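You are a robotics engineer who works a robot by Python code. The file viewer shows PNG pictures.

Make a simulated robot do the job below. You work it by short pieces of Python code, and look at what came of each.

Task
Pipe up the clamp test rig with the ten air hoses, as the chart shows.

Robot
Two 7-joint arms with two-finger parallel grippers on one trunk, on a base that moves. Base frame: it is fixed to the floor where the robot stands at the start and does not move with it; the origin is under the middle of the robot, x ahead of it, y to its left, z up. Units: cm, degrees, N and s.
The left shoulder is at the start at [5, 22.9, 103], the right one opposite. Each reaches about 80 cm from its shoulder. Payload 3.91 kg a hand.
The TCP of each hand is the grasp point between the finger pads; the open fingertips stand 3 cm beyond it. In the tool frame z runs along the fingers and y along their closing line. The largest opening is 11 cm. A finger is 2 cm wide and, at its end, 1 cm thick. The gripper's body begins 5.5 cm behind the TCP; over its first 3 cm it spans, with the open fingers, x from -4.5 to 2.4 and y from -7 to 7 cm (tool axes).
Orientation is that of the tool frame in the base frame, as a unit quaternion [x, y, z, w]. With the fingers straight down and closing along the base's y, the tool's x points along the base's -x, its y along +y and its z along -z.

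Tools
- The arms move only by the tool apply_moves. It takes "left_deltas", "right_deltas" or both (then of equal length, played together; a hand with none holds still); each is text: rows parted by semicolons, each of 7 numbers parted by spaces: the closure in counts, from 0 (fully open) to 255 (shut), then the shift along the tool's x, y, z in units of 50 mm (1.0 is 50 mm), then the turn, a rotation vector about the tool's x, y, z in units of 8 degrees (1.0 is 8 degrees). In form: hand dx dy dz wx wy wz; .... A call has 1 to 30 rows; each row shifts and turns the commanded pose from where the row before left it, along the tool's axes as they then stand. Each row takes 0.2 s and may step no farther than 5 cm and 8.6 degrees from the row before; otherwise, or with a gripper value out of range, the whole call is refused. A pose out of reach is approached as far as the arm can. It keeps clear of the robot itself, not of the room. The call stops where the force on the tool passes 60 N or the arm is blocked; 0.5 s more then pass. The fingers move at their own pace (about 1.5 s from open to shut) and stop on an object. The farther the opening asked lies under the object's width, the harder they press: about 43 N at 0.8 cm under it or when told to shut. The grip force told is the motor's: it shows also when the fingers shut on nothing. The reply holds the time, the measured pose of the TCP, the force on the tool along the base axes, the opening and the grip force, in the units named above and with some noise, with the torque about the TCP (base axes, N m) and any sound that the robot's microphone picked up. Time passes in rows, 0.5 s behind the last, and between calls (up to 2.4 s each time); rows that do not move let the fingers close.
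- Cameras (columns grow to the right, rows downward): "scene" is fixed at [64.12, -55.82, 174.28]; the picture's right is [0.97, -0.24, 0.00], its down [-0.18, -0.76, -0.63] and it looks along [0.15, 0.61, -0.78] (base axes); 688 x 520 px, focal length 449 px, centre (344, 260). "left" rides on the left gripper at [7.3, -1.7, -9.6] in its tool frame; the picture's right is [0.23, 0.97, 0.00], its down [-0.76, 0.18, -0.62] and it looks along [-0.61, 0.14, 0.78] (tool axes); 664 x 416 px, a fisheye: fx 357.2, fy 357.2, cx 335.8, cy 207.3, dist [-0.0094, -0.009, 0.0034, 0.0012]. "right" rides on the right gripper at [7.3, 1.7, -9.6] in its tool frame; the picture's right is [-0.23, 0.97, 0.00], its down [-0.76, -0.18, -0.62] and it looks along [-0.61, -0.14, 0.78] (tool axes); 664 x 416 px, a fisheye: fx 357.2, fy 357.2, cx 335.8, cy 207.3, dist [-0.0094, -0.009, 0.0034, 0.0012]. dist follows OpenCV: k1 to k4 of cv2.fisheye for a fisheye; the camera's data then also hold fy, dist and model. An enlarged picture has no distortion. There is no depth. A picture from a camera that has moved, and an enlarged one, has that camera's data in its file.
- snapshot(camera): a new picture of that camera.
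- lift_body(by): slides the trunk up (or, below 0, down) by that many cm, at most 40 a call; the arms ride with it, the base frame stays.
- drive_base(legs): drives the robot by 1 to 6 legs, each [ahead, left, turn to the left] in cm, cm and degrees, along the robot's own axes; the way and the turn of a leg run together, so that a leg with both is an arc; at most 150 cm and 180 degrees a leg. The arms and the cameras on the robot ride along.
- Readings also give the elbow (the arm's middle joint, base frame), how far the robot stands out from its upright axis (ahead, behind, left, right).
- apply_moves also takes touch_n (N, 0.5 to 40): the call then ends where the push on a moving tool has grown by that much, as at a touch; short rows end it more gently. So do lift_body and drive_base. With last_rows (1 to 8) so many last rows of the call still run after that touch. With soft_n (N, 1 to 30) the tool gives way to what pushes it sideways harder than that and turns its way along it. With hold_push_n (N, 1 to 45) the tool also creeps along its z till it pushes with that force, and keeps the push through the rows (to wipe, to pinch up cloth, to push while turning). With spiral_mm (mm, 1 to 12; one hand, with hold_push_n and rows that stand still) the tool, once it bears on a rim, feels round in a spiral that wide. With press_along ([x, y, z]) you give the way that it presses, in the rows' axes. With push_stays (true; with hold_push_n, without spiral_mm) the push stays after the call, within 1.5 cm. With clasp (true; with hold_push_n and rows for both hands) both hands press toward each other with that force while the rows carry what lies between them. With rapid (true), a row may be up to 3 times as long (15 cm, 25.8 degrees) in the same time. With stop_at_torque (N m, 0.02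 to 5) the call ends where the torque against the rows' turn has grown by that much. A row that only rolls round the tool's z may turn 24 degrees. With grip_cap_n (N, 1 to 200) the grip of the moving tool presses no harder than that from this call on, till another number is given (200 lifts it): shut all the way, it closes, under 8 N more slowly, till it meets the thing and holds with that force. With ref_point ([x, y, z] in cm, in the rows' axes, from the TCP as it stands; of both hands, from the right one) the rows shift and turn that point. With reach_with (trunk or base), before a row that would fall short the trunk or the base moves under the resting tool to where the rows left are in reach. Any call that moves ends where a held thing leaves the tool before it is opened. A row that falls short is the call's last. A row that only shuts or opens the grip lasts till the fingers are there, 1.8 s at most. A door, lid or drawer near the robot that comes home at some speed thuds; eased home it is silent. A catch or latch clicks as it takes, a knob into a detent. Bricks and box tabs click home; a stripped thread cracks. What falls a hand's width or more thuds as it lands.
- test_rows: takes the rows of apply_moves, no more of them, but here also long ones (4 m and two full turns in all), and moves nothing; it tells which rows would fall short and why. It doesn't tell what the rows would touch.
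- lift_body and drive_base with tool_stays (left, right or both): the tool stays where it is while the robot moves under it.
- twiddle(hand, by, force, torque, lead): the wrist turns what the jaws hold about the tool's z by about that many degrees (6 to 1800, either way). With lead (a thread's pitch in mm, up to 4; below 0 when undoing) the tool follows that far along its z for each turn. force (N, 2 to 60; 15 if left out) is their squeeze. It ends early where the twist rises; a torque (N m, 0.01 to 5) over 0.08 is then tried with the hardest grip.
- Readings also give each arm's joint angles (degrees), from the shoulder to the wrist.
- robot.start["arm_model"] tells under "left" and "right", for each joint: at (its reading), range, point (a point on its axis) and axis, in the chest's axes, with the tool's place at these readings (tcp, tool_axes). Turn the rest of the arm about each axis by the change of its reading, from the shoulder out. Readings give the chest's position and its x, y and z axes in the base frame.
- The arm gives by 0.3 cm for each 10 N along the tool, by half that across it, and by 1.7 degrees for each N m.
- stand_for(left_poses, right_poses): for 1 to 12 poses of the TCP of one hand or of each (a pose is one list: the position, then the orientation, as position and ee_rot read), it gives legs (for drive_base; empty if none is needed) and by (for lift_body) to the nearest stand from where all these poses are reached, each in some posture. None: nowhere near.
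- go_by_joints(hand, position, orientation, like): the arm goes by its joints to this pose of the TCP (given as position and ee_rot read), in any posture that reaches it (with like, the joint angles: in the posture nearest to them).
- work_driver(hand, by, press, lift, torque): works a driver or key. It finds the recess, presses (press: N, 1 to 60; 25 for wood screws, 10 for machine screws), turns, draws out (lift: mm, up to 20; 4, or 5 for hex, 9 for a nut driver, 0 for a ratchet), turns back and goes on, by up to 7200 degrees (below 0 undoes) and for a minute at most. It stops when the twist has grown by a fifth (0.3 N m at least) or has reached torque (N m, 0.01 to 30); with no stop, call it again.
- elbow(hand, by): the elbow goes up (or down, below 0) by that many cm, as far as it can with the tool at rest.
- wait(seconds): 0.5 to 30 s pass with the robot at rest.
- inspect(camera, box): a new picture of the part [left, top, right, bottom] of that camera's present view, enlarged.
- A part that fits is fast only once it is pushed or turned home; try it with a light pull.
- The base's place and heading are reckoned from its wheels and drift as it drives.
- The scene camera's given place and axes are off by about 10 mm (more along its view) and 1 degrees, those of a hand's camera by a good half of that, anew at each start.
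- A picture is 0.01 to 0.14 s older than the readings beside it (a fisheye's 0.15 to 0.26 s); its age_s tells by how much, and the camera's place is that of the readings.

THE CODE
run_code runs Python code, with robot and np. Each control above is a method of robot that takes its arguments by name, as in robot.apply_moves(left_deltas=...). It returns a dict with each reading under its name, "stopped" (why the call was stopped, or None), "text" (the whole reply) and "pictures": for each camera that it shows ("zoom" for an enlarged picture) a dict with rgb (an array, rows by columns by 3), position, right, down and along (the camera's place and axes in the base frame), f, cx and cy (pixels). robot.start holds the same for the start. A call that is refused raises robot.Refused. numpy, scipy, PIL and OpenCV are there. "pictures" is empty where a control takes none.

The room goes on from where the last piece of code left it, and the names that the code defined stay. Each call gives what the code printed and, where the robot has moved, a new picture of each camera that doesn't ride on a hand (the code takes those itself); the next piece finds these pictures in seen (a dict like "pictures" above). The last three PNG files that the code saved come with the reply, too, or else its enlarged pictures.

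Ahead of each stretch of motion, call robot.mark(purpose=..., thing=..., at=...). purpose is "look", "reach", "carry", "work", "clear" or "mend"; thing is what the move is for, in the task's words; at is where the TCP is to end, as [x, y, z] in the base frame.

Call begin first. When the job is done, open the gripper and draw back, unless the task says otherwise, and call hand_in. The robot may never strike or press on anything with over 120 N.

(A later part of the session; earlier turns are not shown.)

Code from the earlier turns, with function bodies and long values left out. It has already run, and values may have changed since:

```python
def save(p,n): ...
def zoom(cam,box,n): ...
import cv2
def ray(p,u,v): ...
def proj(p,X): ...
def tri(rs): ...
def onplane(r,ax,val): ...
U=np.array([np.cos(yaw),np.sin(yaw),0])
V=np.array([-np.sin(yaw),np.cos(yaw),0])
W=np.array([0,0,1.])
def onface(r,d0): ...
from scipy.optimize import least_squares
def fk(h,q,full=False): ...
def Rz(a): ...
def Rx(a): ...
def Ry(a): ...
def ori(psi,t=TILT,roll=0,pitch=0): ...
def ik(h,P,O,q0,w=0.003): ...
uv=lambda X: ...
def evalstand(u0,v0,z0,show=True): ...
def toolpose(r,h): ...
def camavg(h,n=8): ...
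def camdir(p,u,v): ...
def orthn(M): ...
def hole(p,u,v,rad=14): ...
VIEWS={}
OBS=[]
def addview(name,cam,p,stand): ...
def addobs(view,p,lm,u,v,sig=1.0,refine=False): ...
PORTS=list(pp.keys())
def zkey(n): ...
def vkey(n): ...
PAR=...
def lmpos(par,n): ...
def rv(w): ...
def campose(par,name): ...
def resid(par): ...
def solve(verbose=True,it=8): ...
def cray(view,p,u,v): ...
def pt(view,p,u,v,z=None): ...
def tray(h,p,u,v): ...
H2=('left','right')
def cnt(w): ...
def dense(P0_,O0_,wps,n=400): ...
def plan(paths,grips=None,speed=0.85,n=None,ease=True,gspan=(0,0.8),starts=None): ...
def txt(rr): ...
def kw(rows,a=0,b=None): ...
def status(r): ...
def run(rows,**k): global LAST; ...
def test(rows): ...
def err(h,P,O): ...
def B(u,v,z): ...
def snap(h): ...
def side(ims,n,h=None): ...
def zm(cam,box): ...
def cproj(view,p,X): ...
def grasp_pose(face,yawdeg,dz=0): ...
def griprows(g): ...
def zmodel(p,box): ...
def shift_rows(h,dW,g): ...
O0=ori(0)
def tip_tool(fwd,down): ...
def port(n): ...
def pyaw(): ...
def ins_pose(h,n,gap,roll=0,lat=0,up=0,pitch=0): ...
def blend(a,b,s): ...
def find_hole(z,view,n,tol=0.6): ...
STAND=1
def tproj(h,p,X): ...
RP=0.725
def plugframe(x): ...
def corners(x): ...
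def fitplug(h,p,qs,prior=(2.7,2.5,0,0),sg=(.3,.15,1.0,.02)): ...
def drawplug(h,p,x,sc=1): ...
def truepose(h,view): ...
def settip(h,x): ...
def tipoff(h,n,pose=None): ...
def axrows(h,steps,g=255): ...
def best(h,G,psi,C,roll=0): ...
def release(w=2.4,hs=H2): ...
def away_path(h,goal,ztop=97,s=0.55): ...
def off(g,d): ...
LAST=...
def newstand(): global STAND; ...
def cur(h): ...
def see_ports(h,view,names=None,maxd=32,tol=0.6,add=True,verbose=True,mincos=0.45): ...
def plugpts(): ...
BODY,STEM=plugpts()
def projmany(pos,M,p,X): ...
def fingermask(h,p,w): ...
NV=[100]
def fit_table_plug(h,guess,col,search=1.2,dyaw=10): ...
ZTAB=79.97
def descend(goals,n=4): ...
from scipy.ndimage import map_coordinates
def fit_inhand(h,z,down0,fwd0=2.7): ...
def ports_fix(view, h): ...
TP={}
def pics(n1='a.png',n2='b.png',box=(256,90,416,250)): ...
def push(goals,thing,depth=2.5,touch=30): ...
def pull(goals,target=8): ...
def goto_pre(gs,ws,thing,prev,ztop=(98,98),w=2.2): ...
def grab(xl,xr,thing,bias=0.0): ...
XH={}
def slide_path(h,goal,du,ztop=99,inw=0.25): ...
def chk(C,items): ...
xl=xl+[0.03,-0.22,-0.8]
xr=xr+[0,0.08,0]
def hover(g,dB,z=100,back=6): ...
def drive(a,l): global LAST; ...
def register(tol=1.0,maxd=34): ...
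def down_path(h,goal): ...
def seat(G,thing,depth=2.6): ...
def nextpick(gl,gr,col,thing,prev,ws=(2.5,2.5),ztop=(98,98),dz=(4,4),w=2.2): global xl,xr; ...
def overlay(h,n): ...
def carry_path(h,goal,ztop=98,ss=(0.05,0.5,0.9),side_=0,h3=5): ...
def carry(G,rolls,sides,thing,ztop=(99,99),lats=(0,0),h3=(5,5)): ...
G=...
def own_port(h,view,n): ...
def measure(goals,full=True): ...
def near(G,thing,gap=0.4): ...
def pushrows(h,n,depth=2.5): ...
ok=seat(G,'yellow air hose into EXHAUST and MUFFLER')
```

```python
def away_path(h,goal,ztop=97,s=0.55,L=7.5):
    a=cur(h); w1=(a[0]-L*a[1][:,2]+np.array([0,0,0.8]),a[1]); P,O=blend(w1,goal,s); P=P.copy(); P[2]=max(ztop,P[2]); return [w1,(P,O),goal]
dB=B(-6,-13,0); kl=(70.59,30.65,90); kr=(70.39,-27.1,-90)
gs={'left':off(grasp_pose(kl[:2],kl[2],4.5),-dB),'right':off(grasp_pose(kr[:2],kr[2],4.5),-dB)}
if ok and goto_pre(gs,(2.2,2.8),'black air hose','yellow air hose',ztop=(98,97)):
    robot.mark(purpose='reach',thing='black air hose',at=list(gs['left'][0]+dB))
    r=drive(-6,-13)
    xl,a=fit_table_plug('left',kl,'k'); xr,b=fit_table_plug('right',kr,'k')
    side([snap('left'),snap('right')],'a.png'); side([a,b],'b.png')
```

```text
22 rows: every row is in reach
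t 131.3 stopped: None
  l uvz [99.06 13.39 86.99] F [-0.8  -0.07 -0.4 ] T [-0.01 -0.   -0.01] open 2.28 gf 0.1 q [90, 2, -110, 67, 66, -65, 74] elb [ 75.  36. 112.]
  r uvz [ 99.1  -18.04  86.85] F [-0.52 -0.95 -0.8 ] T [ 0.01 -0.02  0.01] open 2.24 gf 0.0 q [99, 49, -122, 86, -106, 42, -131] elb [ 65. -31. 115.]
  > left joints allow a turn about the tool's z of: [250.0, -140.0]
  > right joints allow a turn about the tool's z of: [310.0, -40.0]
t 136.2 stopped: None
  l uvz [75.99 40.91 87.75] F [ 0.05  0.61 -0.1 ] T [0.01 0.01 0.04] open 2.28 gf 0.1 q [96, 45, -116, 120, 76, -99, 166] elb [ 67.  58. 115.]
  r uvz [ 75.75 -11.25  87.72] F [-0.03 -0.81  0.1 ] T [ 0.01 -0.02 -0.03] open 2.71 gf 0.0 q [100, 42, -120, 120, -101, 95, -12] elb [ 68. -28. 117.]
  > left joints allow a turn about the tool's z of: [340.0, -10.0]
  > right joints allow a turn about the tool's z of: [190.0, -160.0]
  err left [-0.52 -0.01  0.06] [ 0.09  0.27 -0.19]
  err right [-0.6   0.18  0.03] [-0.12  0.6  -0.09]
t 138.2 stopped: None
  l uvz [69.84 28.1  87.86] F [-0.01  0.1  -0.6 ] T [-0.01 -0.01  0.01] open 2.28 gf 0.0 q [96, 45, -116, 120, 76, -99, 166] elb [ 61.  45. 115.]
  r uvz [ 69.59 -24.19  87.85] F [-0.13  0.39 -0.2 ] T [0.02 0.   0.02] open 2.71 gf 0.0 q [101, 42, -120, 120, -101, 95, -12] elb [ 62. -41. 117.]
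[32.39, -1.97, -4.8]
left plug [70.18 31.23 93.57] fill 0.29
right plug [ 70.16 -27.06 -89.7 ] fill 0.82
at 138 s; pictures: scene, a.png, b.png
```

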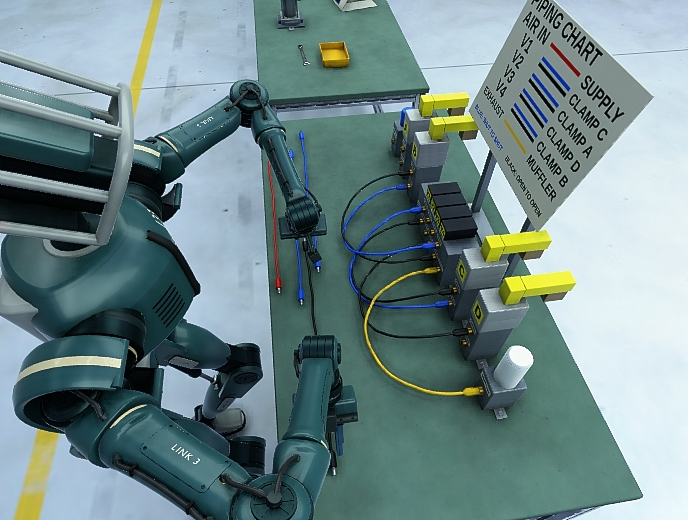

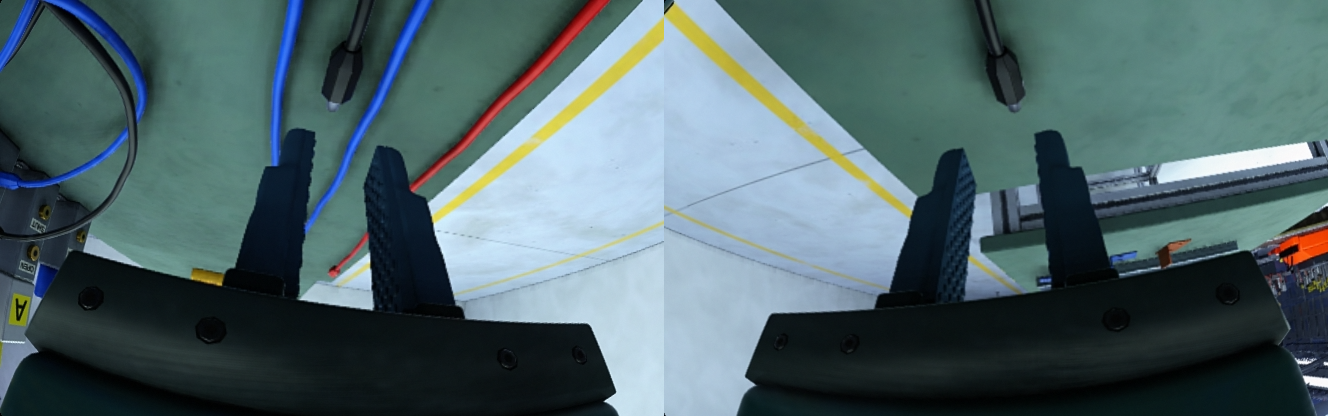

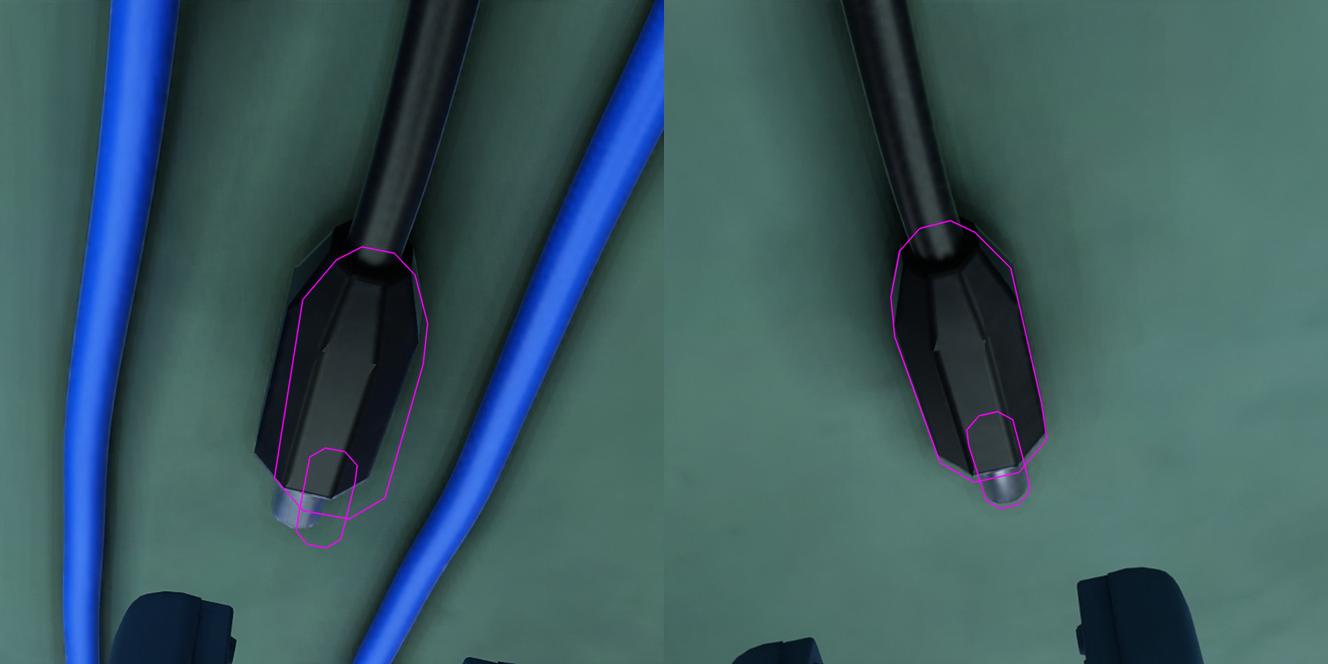

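```python
p=snap('left'); addview('tmp','left',p,STAND); zp=PAR['zp'][0]
a_=Rz(kl[2]-4.9)@np.array([1,0,0]); c=cproj('tmp',p,B(kl[0],kl[1],zp)-1.2*a_); hw=75
z=zm('left',[max(c[0]-hw,0),max(c[1]-hw,0),min(c[0]+hw,664),min(c[1]+hw,416)])
Q=np.array([pt('tmp',z,*q,z=zp+RP) for q in [(284,488),(331,498),(325,349),(375,365)]]); print(Q)
f_=Q[:2].mean(0); b_=Q[2:].mean(0); xl=np.array([f_[0],f_[1],np.degrees(np.arctan2(f_[1]-b_[1],f_[0]-b_[0]))]); print(xl)
print('b1',[pt('tmp',z,*q,z=zp-0.42)[:2] for q in [(590,205),(545,305),(500,410),(462,500)]])
print('b2',[pt('tmp',z,*q,z=zp-0.42)[:2] for q in [(122,200),(105,300),(90,400)]])
del VIEWS['tmp']; side([z],'a.png')
```

```text
[[70.78 30.9  81.4 ]
 [70.18 30.89 81.4 ]
 [70.75 28.47 81.4 ]
 [70.18 28.53 81.4 ]]
[70.48 30.9  89.62]
b1 [array([68.41, 26.89]), array([68.39, 28.26]), array([68.34, 29.98]), array([68.28, 31.78])]
b2 [array([73.17, 28.25]), array([73.28, 29.72]), array([73.4 , 31.47])]
at 138 s; pictures: a.png
```

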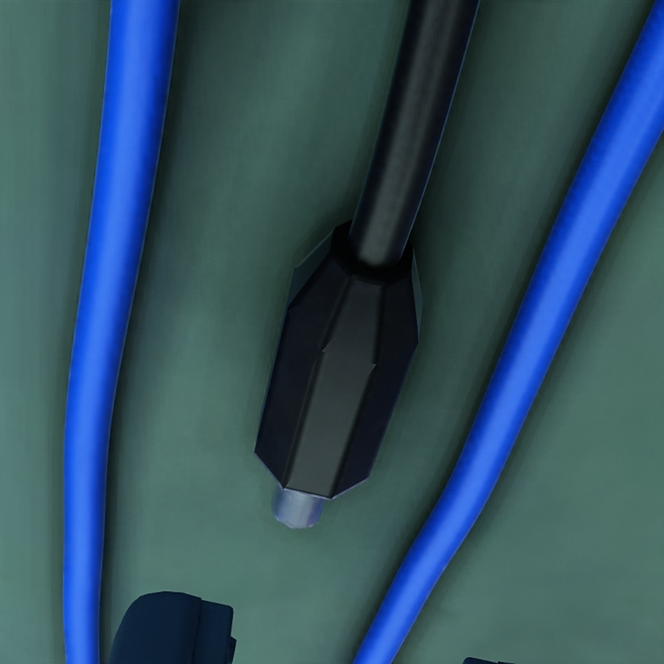

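```python
xr=xr+[0,0.12,0]
def inhand(z0):
    ims=[]
    for h in H2:
        z=zm(h,[256,90,416,250]); x,a=fit_inhand(h,z,z0[h]-PAR['zp'][0]); ims.append(cv2.resize(a,None,fx=2,fy=2)); XH[h]=x
    side(ims,'b.png')
gs={'left':grasp_pose((xl[0]+0.3,xl[1]),xl[2],0.6),'right':grasp_pose(xr[:2],xr[2],0)}
rows=plan({h:[g] for h,g in gs.items()},{'left':cnt(2.75)},n=4,gspan=(0,0.4)); t=test(rows)
if 'every row' in t['text']:
    robot.mark(purpose='reach',thing='black air hose',at=list(gs['left'][0]))
    r=run(rows,touch_n=7)
    for h in H2: err(h,*gs[h])
    if not r['stopped']:
        dz=cur('left')[0][2]-(ZTAB+3.22); dz=0.5*dz+0.3
        r=run({'left':[[cnt(1.75),0,0,0,0,0,0],shift_rows('left',[0,0,-dz],cnt(1.75)),[255,0,0,0,0,0,0]],'right':[[255,0,0,0,0,0,0]]*3})
        inhand({h:(cur(h)[0][2]+ZTAB+3.22)/2 for h in H2})
G={'left':'A_open','right':'V2_open'}
for C in [(40,24,113),(41,23,113)]:
    chk(C,[('right',(100.3,26.75,84.4),0,6),('right',(100.3,35,84.4),0,-6),('left',(100.3,55.6,84.4),0,-36),('left',(100.3,22.6,89.1),0,0),('right',(73,23,80.7),-90,0),('left',(74,78.3,80.7),90,0),('right',(100.3,-6.3,84.4),0,36)])
```

```text
4 rows: every row is in reach
t 140.6 stopped: None
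  l uvz [70.64 28.   83.66] F [-0.22  0.18  0.1 ] T [-0.01 -0.01  0.01] open 2.75 gf 0.0 q [91, 43, -117, 116, 70, -95, 166] elb [ 61.  44. 113.]
  r uvz [ 70.11 -24.28  83.14] F [ 0.52 -0.16 -0.4 ] T [ 0.02 -0.02  0.02] open 2.71 gf 0.0 q [95, 40, -123, 116, -106, 91, -11] elb [ 63. -40. 114.]
  > left joints allow a turn about the tool's z of: [340.0, -10.0]
  > right joints allow a turn about the tool's z of: [190.0, -160.0]
  err left [-0.05 -0.17 -0.13] [ 0.21 -0.22 -0.19]
  err right [ 0.   -0.01 -0.05] [-0.2   0.11 -0.01]
t 141.7 stopped: None
  l uvz [70.8  28.12 83.66] F [0.58 2.56 9.3 ] T [ 0.1  -0.12  0.01] open 1.37 gf 43.4 q [91, 43, -117, 115, 70, -95, 166] elb [ 61.  44. 112.]
  r uvz [ 70.07 -24.3   83.14] F [-0.42  0.17  0.2 ] T [-0.02 -0.01  0.05] open 1.35 gf 43.4 q [95, 40, -123, 116, -107, 91, -11] elb [ 63. -40. 114.]
  > left joints allow a turn about the tool's z of: [340.0, -10.0]
  > right joints allow a turn about the tool's z of: [190.0, -160.0]
left in hand [2.89 2.93 0.   0.  ] prior down 2.75
right in hand [2.7  2.47 0.   0.  ] prior down 2.49
stand (40, 24, 113)
   r (100.3, 26.75, 84.4) [  85.    8. -102.   73. -120.   62. -102.] 0.0 31
   r (100.3, 35, 84.4) [  82.  -17. -100.   44. -121.   72. -112.] 0.01 6
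   l (100.3, 55.6, 84.4) [ 41.  51. -36.  76.  88. -58.  12.] 0.0 57
   l (100.3, 22.6, 89.1) [ 84.   8. -92.  75.  57. -75.  71.] 0.0 31
   r (73, 23, 80.7) [  90.   -7. -115.   92.  -86.   94.    9.] 0.0 16
   l (74, 78.3, 80.7) [ 46.  87. -70. 110.  52. -83. 122.] 0.0 32
   r (100.3, -6.3, 84.4) [  45.   53.  -44.   78.  -88.   53. -165.] 0.01 7
stand (41, 23, 113)
   r (100.3, 26.75, 84.4) [  85.    7. -102.   74. -120.   62. -100.] 0.0 30
   r (100.3, 35, 84.4) [  82.  -18.  -99.   45. -122.   73. -111.] 0.01 5
   l (100.3, 55.6, 84.4) [ 38.  52. -33.  78.  89. -58.  12.] 0.0 57
   l (100.3, 22.6, 89.1) [ 85.  11. -92.  79.  57. -76.  73.] 0.0 34
   r (73, 23, 80.7) [  90.   -9. -115.   92.  -86.   95.   10.] 0.0 14
   l (74, 78.3, 80.7) [ 40.  89. -66. 111.  52. -81. 122.] 0.0 33
   r (100.3, -6.3, 84.4) [  45.   55.  -47.   82.  -89.   51. -162.] 0.01 10
at 142 s; pictures: scene, b.png
```

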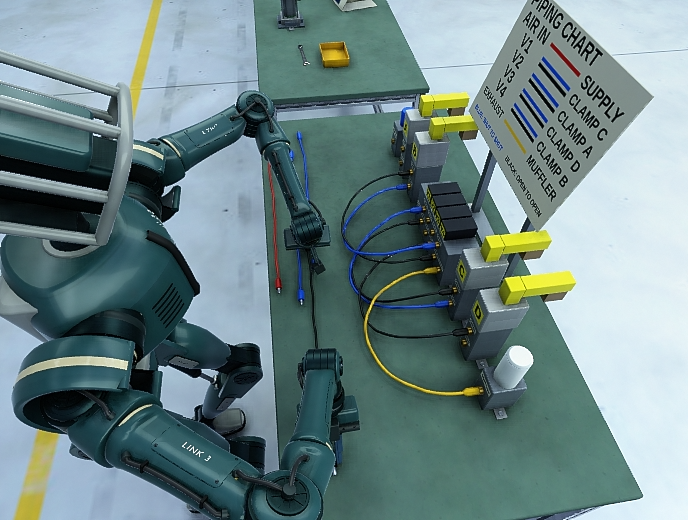

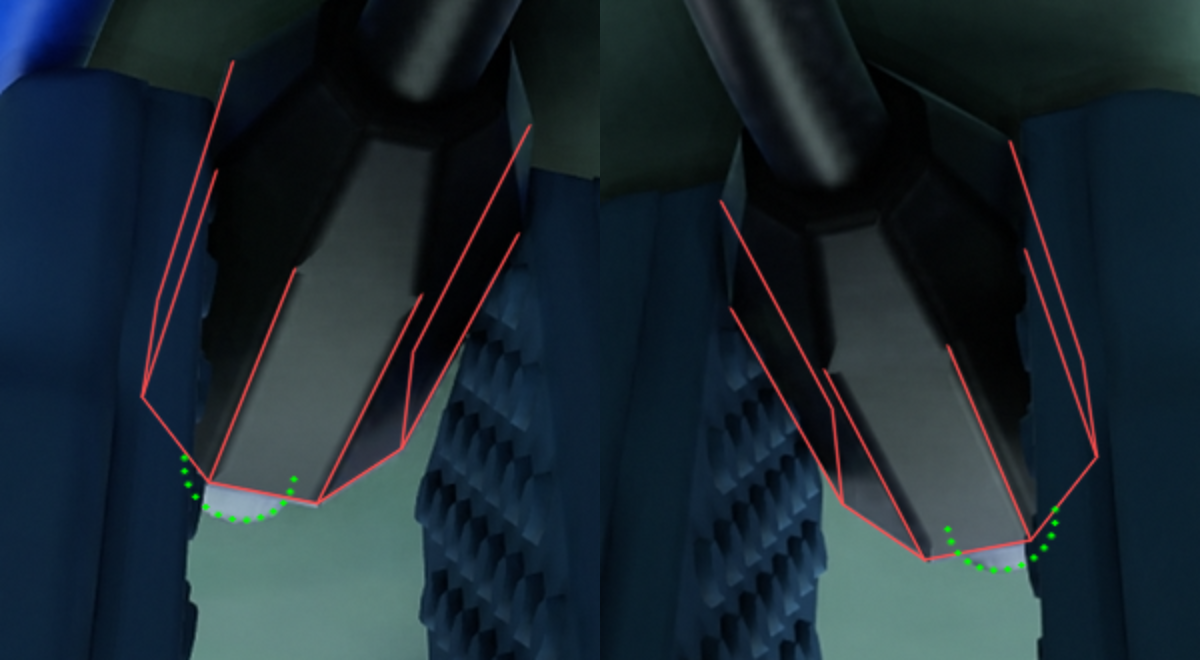

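```python
robot.mark(purpose='mend',thing='black air hose',at=list(cur('left')[0]-W*0.45))
r=run({'left':[[cnt(1.8),0,0,0,0,0,0],[cnt(1.8),0,0,0,0,0,0]]})
r=run({'left':[[255,0,0,0,0,0,0]]})
inhand({h:(cur(h)[0][2]+ZTAB+3.22)/2 for h in H2})
x=LAST['robot x, y, heading']; b0=uv(np.array([x[0],x[1],0])); print(b0)
dv=np.array([41,23.5])-b0[:2]; dB=B(dv[0],dv[1],0); print(dv)
gl=ins_pose('left',G['left'],1.2); gr=ins_pose('right',G['right'],1.2,roll=6)
hl=hover(gl,dB,102); hr=hover(gr,dB,100)
pl_=carry_path('left',hl,100); pr_=carry_path('right',hr,99); pl_=pl_[:2]+pl_[3:]; pr_=pr_[:2]+pr_[3:]
for a,b in zip(pl_,pr_): print(uv(a[0]),uv(b[0]))
rows=plan({'left':pl_,'right':pr_},speed=0.8); t=test(rows)
```

```text
t 142.9 stopped: None
  l uvz [70.83 28.09 83.68] F [-0.32  0.17  3.3 ] T [ 0.01 -0.05 -0.02] open 1.88 gf 0.1 q [91, 43, -117, 116, 70, -95, 166] elb [ 61.  44. 112.]
  r uvz [ 70.1  -24.29  83.14] F [ 0.46 -0.66  0.  ] T [0.03 0.   0.02] open 1.35 gf 43.0 q [95, 40, -123, 116, -107, 91, -11] elb [ 63. -40. 114.]
  > left joints allow a turn about the tool's z of: [340.0, -10.0]
t 143.5 stopped: None
  l uvz [70.85 28.07 83.71] F [0.55 0.65 2.1 ] T [-0.01 -0.01  0.  ] open 1.35 gf 42.9 q [91, 43, -117, 115, 70, -95, 166] elb [ 62.  44. 113.]
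  r uvz [ 70.09 -24.29  83.14] F [ 0.73 -0.34  0.6 ] T [ 0.02  0.01 -0.02] open 1.35 gf 43.1 q [95, 40, -123, 116, -107, 91, -11] elb [ 63. -40. 114.]
  > left joints allow a turn about the tool's z of: [340.0, -10.0]
left in hand [2.94 3.   0.   0.  ] prior down 2.77
right in hand [2.7  2.47 0.   0.  ] prior down 2.49
[32.42  0.77  0.  ]
[ 8.58 22.73]
[71.49 28.31 90.71] [ 70.73 -22.89  90.14]
[ 76.53  30.22 100.  ] [ 76.16 -10.54  99.  ]
[ 82.13  32.33 102.  ] [ 82.2    3.19 100.  ]
20 rows: every row is in reach
at 144 s; pictures: scene, b.png
```

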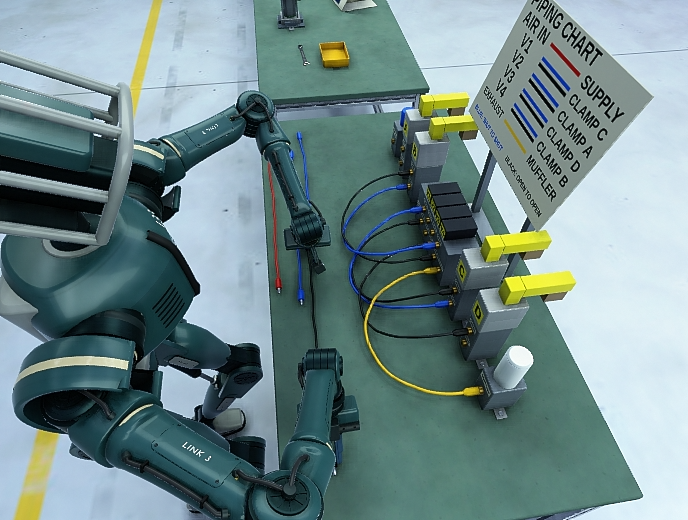

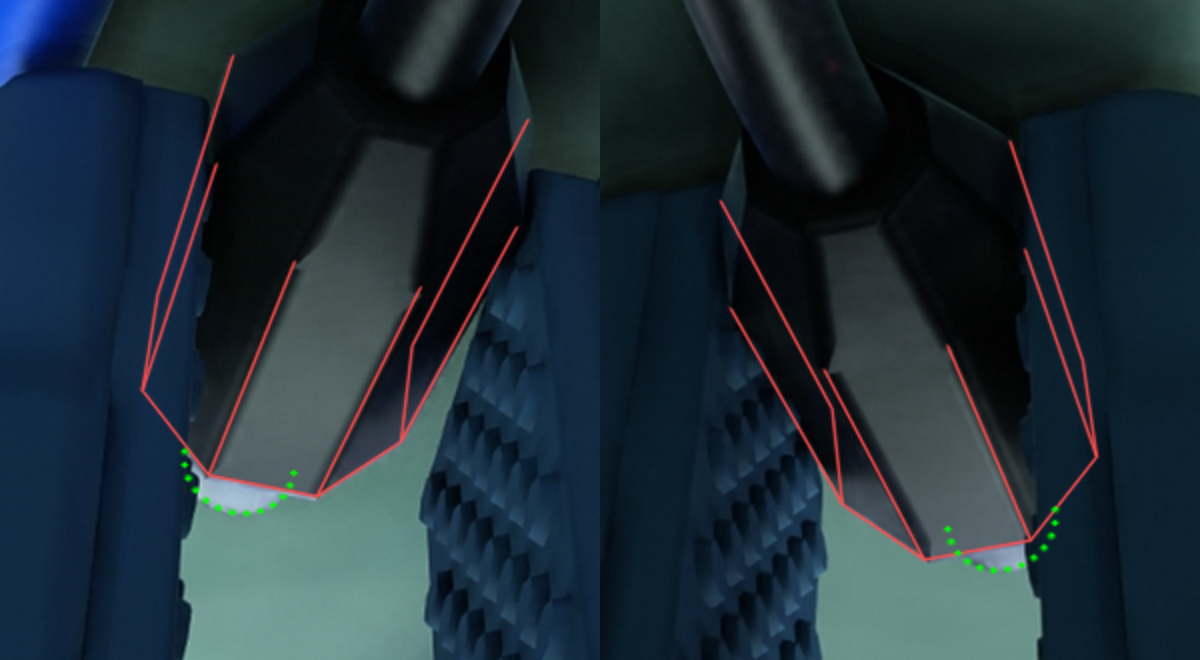

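```python
r=run({'left':[[cnt(1.8),0,0,0,0,0,0],shift_rows('left',[0,0,-0.05],cnt(1.8)),shift_rows('left',[0,0,-0.05],cnt(1.8))]})
side([zm('left',[256,90,416,250])],'a.png')
```

```text
t 144.8 stopped: None
  l uvz [70.81 27.87 83.58] F [ 1.03  0.89 12.5 ] T [ 0.14 -0.31  0.03] open 1.87 gf 0.6 q [90, 43, -117, 115, 70, -95, 166] elb [ 61.  44. 113.]
  r uvz [ 70.07 -24.3   83.14] F [-0.14  1.59  0.5 ] T [-0.02  0.03 -0.02] open 1.35 gf 43.2 q [95, 40, -123, 116, -107, 91, -11] elb [ 63. -40. 114.]
  > left joints allow a turn about the tool's z of: [340.0, -10.0]
at 145 s; pictures: scene, a.png
```

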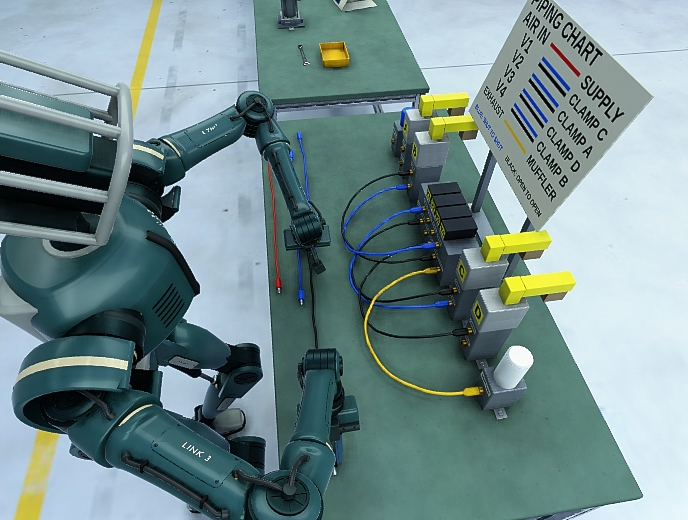

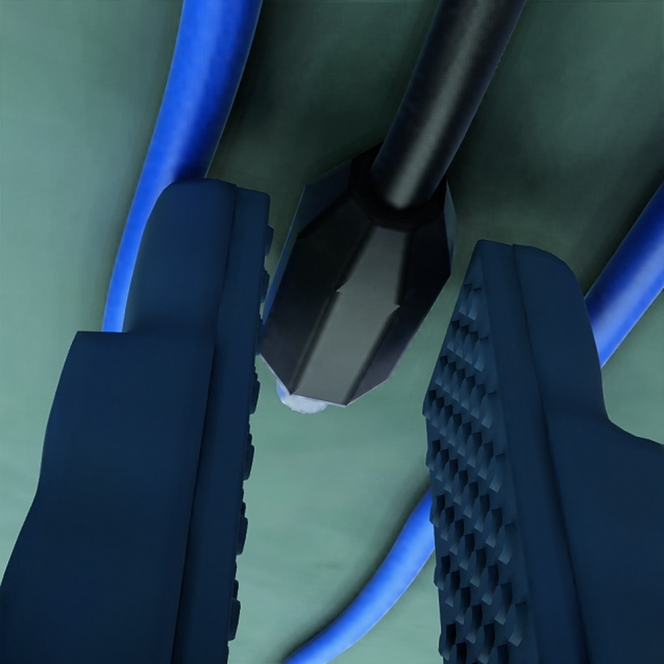

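```python
r=run({'left':[[255,0,0,0,0,0,0]]})
z0=cur('left')[0][2]
gl=ins_pose('left',G['left'],1.2); gr=ins_pose('right',G['right'],1.2,roll=6)
hl=hover(gl,dB,102.5); hr=hover(gr,dB,100)
pl_=carry_path('left',hl,100); pr_=carry_path('right',hr,99); pl_=pl_[:2]+pl_[3:]; pr_=pr_[:2]+pr_[3:]
before=zm('left',[256,90,416,250])
rows=plan({'left':pl_,'right':pr_},speed=0.8); t=test(rows)
if 'every row' in t['text']:
    robot.mark(purpose='carry',thing='black air hose',at=list(hl[0]))
    r=run(rows); err('left',*hl); err('right',*hr)
    inhand({'left':z0,'right':83.16}); side([before,zm('left',[256,90,416,250])],'a.png')
```

```text
t 145.4 stopped: None
  l uvz [70.94 28.07 83.58] F [4.64 0.9  8.8 ] T [ 0.06 -0.29 -0.04] open 1.35 gf 42.9 q [90, 43, -117, 115, 69, -95, 166] elb [ 61.  44. 113.]
  r uvz [ 70.07 -24.3   83.13] F [0.18 0.22 0.2 ] T [-0.01  0.02  0.  ] open 1.35 gf 42.7 q [95, 40, -123, 116, -107, 91, -11] elb [ 63. -40. 114.]
  > left joints allow a turn about the tool's z of: [340.0, -10.0]
20 rows: every row is in reach
t 150.0 stopped: None
  l uvz [ 82.19  32.26 101.73] F [-1.09 -0.19  0.1 ] T [0.01 0.02 0.02] open 1.35 gf 42.8 q [113, 68, -108, 114, 78, -69, 48] elb [ 50.  52. 118.]
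  r uvz [ 82.26   3.15 100.14] F [-0.11  0.09 -0.5 ] T [ 0.01  0.   -0.02] open 1.35 gf 42.9 q [106, 15, -102, 100, -107, 73, -87] elb [ 67. -27. 121.]
  > left joints allow a turn about the tool's z of: [220.0, -120.0]
  > right joints allow a turn about the tool's z of: [290.0, -80.0]
  err left [ 0.14 -0.05 -0.77] [-0.08  0.89 -0.38]
  err right [ 0.12 -0.02  0.14] [ 0.14 -0.03 -0.4 ]
left in hand [2.84 2.83 0.   0.  ] prior down 2.9
right in hand [2.73 2.49 0.   0.  ] prior down 2.48
at 150 s; pictures: scene, b.png, a.png
```

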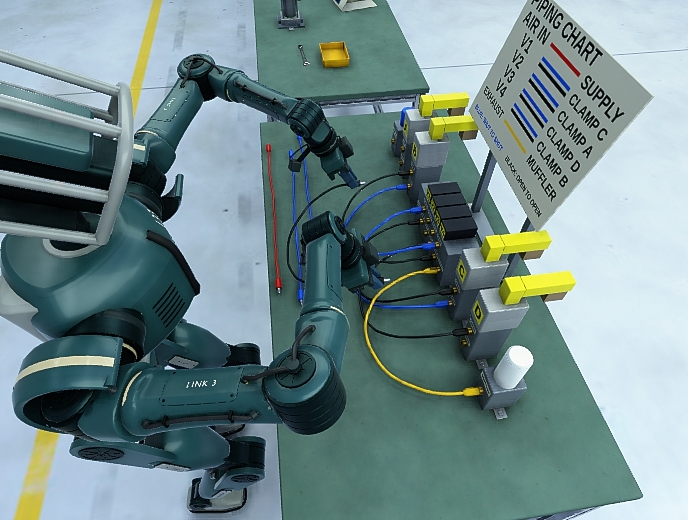

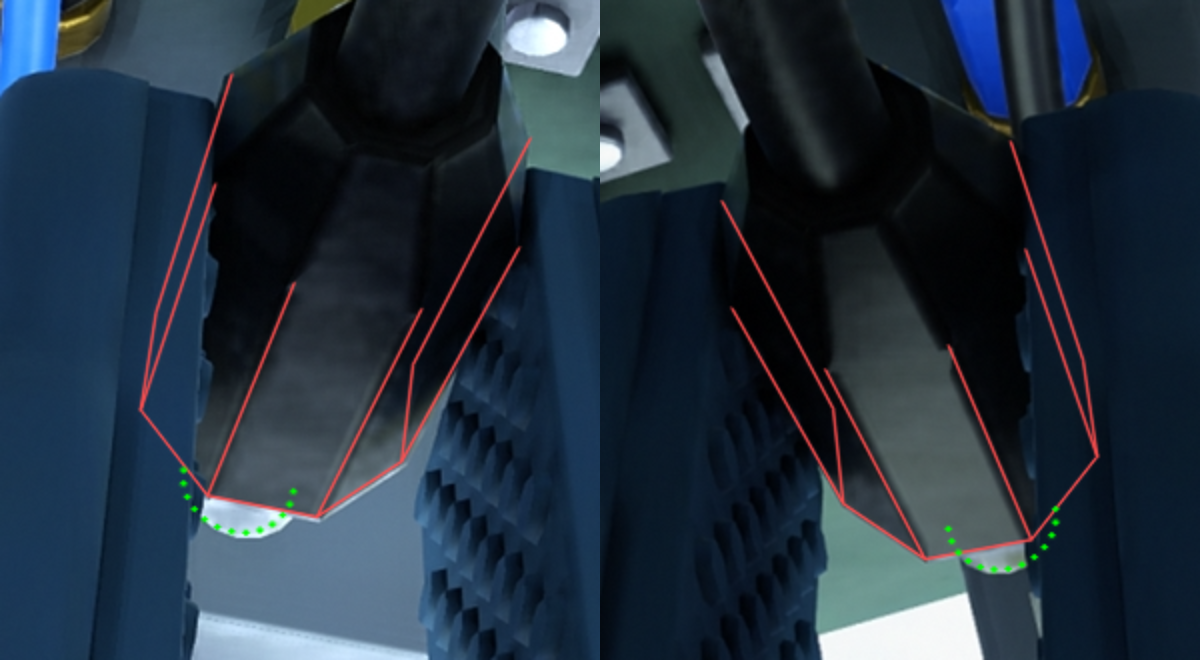

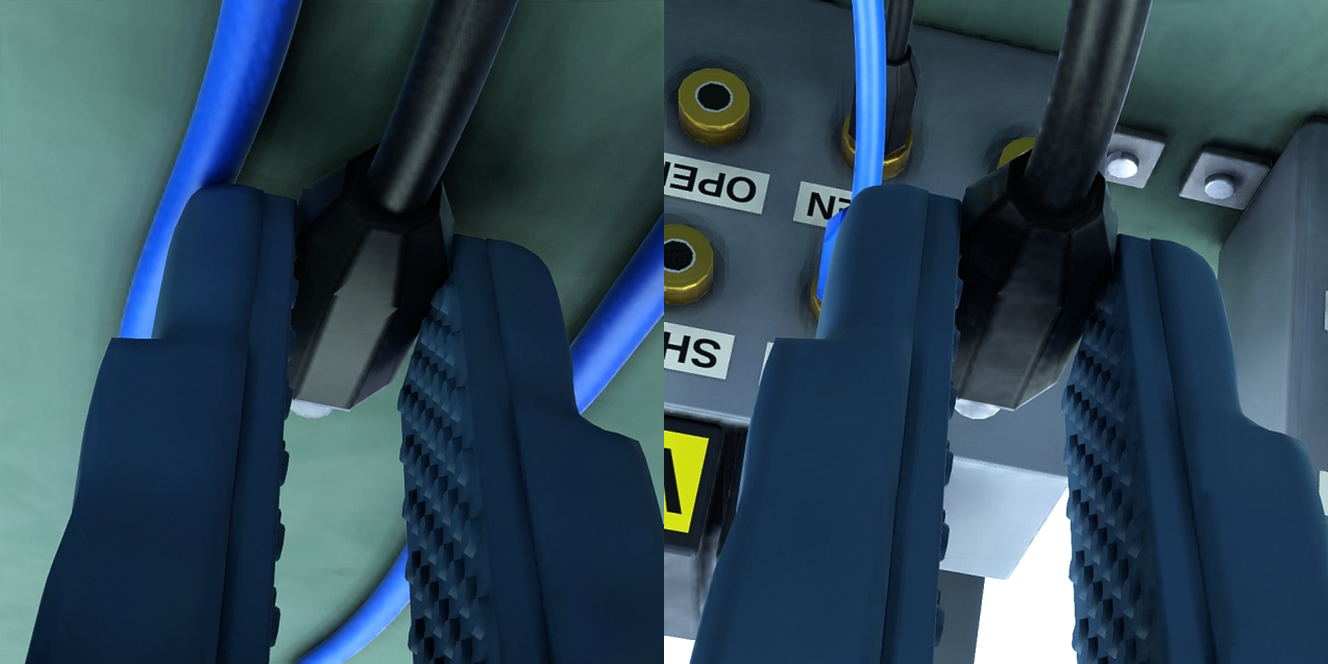

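```python
XH['left'][1]-=0.02; settip('left',XH['left'])
robot.mark(purpose='carry',thing='black air hose',at=list(gl[0]))
r=drive(8.6,22.7)
if not r['stopped']:
    register()
    gl=ins_pose('left',G['left'],1.2); gr=ins_pose('right',G['right'],1.2,roll=6)
    rows=plan({'left':down_path('left',gl),'right':down_path('right',gr)},n=8,speed=0.7); t=test(rows)
    if 'every row' in t['text']:
        r=run(rows); err('left',*gl); err('right',*gr); measure(G); side([snap('left'),snap('right')],'a.png'); side([overlay(h,G[h]) for h in H2],'c.png')
```

```text
t 152.4 stopped: None
  l uvz [ 90.81  54.93 101.71] F [-0.28  0.98 -0.3 ] T [-0.02 -0.    0.01] open 1.35 gf 42.8 q [113, 68, -108, 114, 78, -69, 48] elb [ 59.  75. 118.]
  r uvz [ 90.97  25.9  100.18] F [ 0.33 -0.37 -1.2 ] T [ 0.01  0.   -0.01] open 1.35 gf 42.8 q [106, 15, -102, 100, -107, 73, -87] elb [ 76.  -5. 122.]
[43.13, 20.0, -4.9]
left ['airin', 'A_open', 'A_shut']
right ['supply', 'V2_shut', 'V3_shut', 'V2_open']
stand [ 0.32 -0.04 -0.25]
8 rows: every row is in reach
t 154.6 stopped: None
  l uvz [96.39 55.52 92.59] F [ 0.06 -0.7  -0.2 ] T [-0.01 -0.01  0.  ] open 1.35 gf 43.3 q [102, 60, -113, 101, 70, -55, 50] elb [ 63.  73. 116.]
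  r uvz [96.3  26.15 86.88] F [-0.01  0.1   1.  ] T [ 0.05  0.   -0.04] open 1.35 gf 43.1 q [91, 10, -110, 85, -119, 60, -90] elb [ 77.  -2. 113.]
  > left joints allow a turn about the tool's z of: [220.0, -120.0]
  > right joints allow a turn about the tool's z of: [300.0, -90.0]
  err left [0.03 0.19 0.06] [-0.14 -0.16  0.22]
  err right [-0.13 -0.02 -0.  ] [ 0.1  -0.17 -0.02]
left sees ['airin', 'A_shut', 'supply']
left own rim 23 pts, off [ 0.01 -0.01] rms 0.005
right sees ['supply']
right own rim 10 pts, off [0.09 0.01] rms 0.004
left A_open tip off [-1.07 -0.04  0.11] reading [-1.18  0.1   0.08] axis [0.11 0.09] res 0.3
right V2_open tip off [-1.21 -0.17 -0.06] reading [-1.35 -0.12  0.01] axis [-0.16  0.09] res 0.4
at 155 s; pictures: scene, a.png, c.png
```

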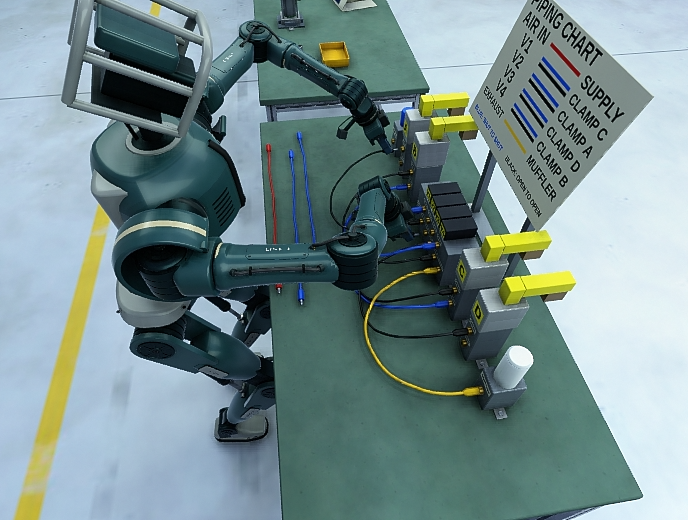

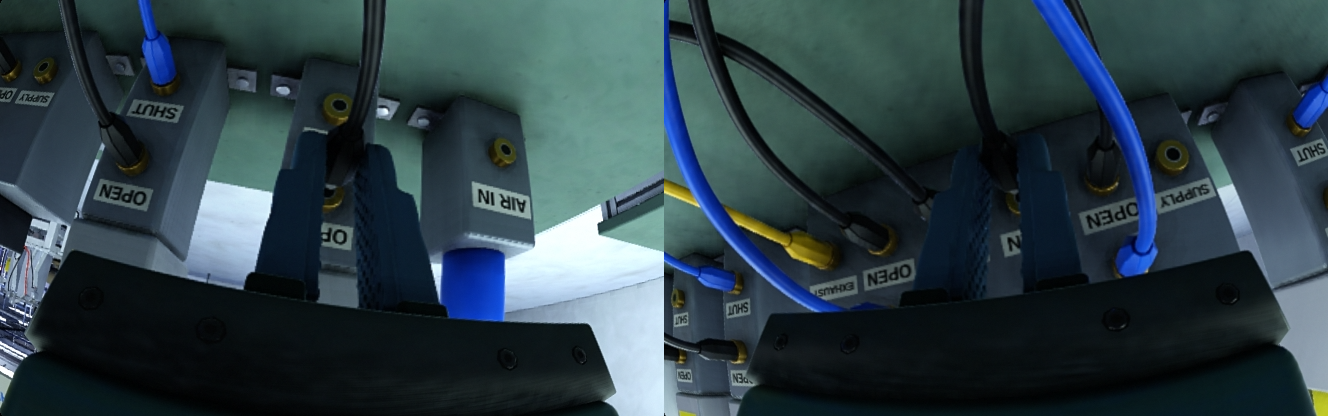

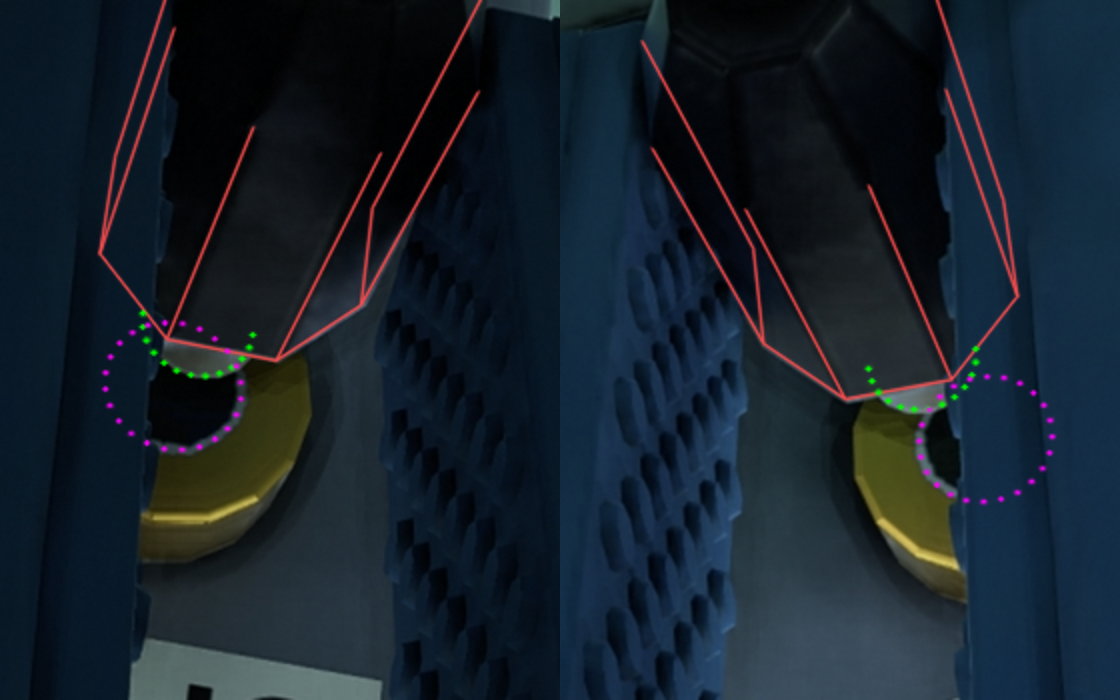

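```python
def finish(G,thing,what):
    near(G,thing); import shutil; shutil.copy('c.png','a.png')
    offs=[np.linalg.norm(tipoff(h,G[h],TP[h])[1:]) for h in G]
    if max(offs)>0.16: print('off',offs); return False
    return seat(G,what)
ok=finish(G,'black air hose','black air hose into clamp A OPEN and V2 OPEN')
Z=zm('scene',[250,115,400,315]); save(Z,'b.png')
```

```text
t 155.4 stopped: None
  l uvz [96.97 55.32 92.4 ] F [-0.59 -0.15 -0.4 ] T [0.01 0.01 0.  ] open 1.35 gf 42.9 q [102, 59, -113, 100, 71, -54, 49] elb [ 64.  72. 116.]
  r uvz [97.14 26.21 86.85] F [ 0.06  0.51 -0.7 ] T [ 0.    0.   -0.04] open 1.35 gf 43.1 q [91, 9, -110, 82, -118, 60, -92] elb [ 77.  -2. 113.]
  > left joints allow a turn about the tool's z of: [220.0, -120.0]
  > right joints allow a turn about the tool's z of: [300.0, -90.0]
left sees ['airin', 'A_shut', 'supply']
left own rim 26 pts, off [ 0.01 -0.  ] rms 0.005
right sees ['supply']
right own rim 14 pts, off [ 0.05 -0.01] rms 0.004
left A_open tip off [-0.63 -0.12 -0.05] reading [-0.6  -0.1  -0.11] axis [0.06 0.05] res 0.3
right V2_open tip off [-0.49 -0.1  -0.12] reading [-0.52 -0.05 -0.03] axis [-0.06 -0.  ] res 0.3
t 157.3 stopped: None
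  l uvz [98.84 55.47 92.62] F [-28.13  -0.81   2.7 ] T [-0.04  0.71 -0.03] open 1.35 gf 42.6 q [100, 55, -112, 92, 76, -55, 44] elb [ 65.  71. 116.]
  r uvz [99.03 26.33 86.95] F [-22.33  -7.64  -2.7 ] T [-0.17  0.46 -0.07] open 1.35 gf 43.3 q [90, 7, -109, 75, -113, 59, -99] elb [ 77.  -1. 112.]
  > left joints allow a turn about the tool's z of: [220.0, -130.0]
  > right joints allow a turn about the tool's z of: [300.0, -80.0]
  > heard: snap, snap
left tip [ 1.18  0.04 -0.03]
right tip [ 1.32  0.04 -0.03]
t 158.4 stopped: None
  l uvz [98.76 55.36 92.43] F [10.5  0.4 -2.6] T [ 0.02 -0.19  0.02] open 1.35 gf 42.9 q [100, 57, -111, 96, 72, -54, 48] elb [ 65.  72. 116.]
  r uvz [98.86 26.34 87.05] F [ 5.32 -0.05 -1.1 ] T [ 0.03 -0.07  0.  ] open 1.35 gf 43.0 q [91, 8, -109, 78, -116, 58, -95] elb [ 78.  -1. 113.]
  > left joints allow a turn about the tool's z of: [220.0, -130.0]
  > right joints allow a turn about the tool's z of: [300.0, -80.0]
left tip [ 1.22 -0.07 -0.04] pull 10.5
right tip [1.21 0.07 0.17] pull 5.3
seated True
at 158 s; pictures: scene, a.png, c.png, b.png
```

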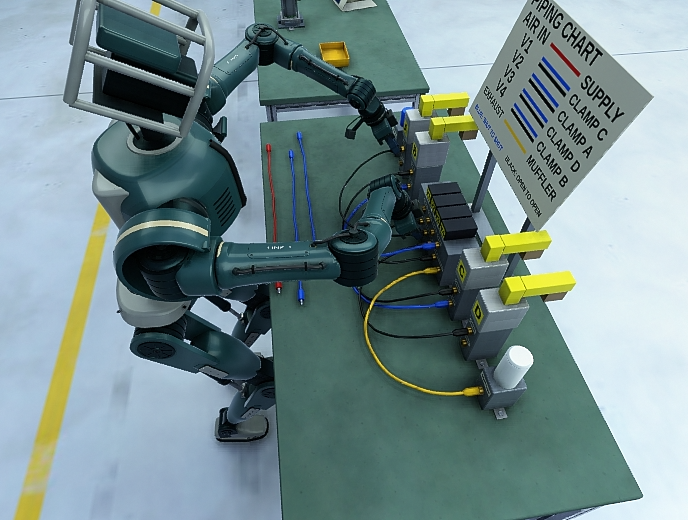

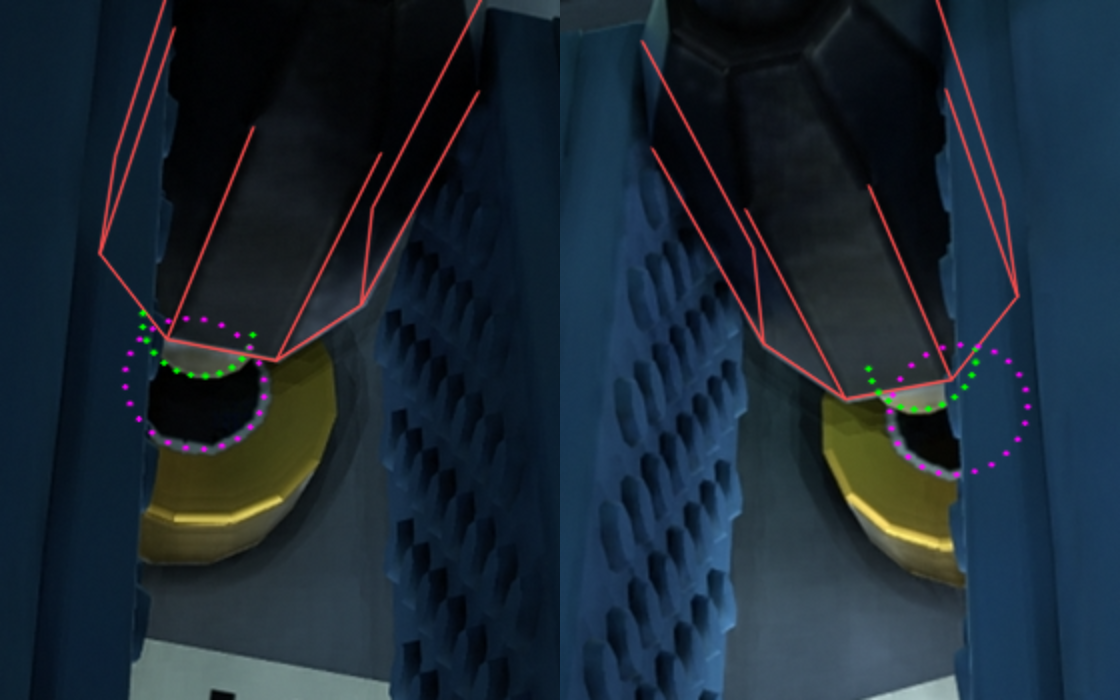

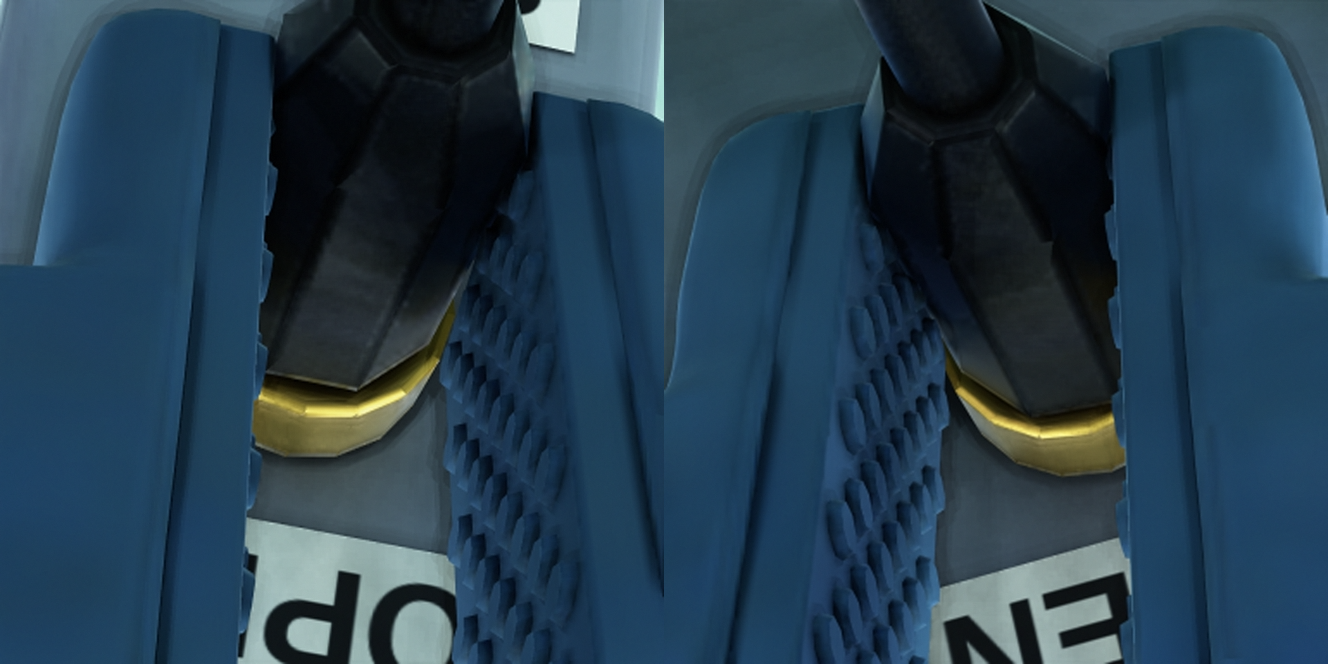

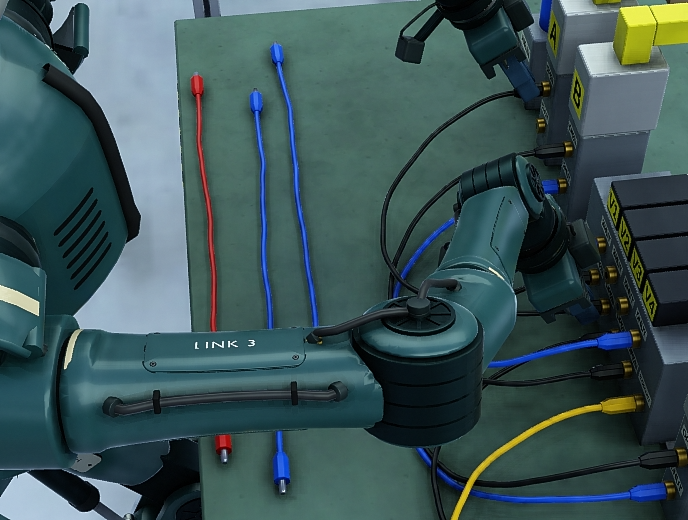

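```python
a_=pt('S',Z,276,48,z=81.0); b_=pt('S',Z,278,64); print(a_,b_,pt('S',Z,255,92,z=81),pt('S',Z,257,111))
bl=(a_[0],79.6,92)
nextpick(bl,(73.05,21.6,-88),'b','blue air hose','black air hose',ws=(2.7,2.7),ztop=(99,99))
```

```text
[73.3  79.42 81.  ] [73.27 76.43 80.68] [69.87 70.68 81.  ] [69.83 67.32 80.68]
23 rows: every row is in reach
t 160.0 stopped: None
  l uvz [98.76 55.36 92.43] F [ 0.46 -0.66  0.7 ] T [-0.01  0.03  0.  ] open 2.25 gf 0.1 q [100, 57, -111, 96, 72, -53, 47] elb [ 65.  72. 115.]
  r uvz [98.92 26.34 86.96] F [-0.04  0.5   0.6 ] T [ 0.01 -0.02  0.  ] open 2.25 gf 0.1 q [91, 8, -109, 78, -116, 58, -95] elb [ 77.  -1. 112.]
  > left joints allow a turn about the tool's z of: [220.0, -130.0]
  > right joints allow a turn about the tool's z of: [300.0, -80.0]
t 165.1 stopped: None
  l uvz [72.4  77.48 87.5 ] F [ 0.03 -0.3   0.9 ] T [-0.02  0.01  0.01] open 2.75 gf 0.2 q [96, 94, -114, 117, 55, -90, 120] elb [ 46.  78. 112.]
  r uvz [72.12 24.52 87.27] F [ 0.61 -0.05  0.2 ] T [ 0.    0.   -0.03] open 2.72 gf 0.0 q [98, -8, -114, 99, -80, 94, 11] elb [ 76.   7. 116.]
  > left joints allow a turn about the tool's z of: [290.0, -50.0]
  > right joints allow a turn about the tool's z of: [170.0, -180.0]
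  err left [-0.45  0.33  0.31] [0.07 0.42 0.14]
  err right [-0.54 -0.02  0.08] [-0.08 -0.34  0.45]
left plug [73.42 79.47 90.92] fill 1.01
right plug [ 72.59  21.68 -90.66] fill 1.01
at 165 s; pictures: scene, a.png, b.png
```

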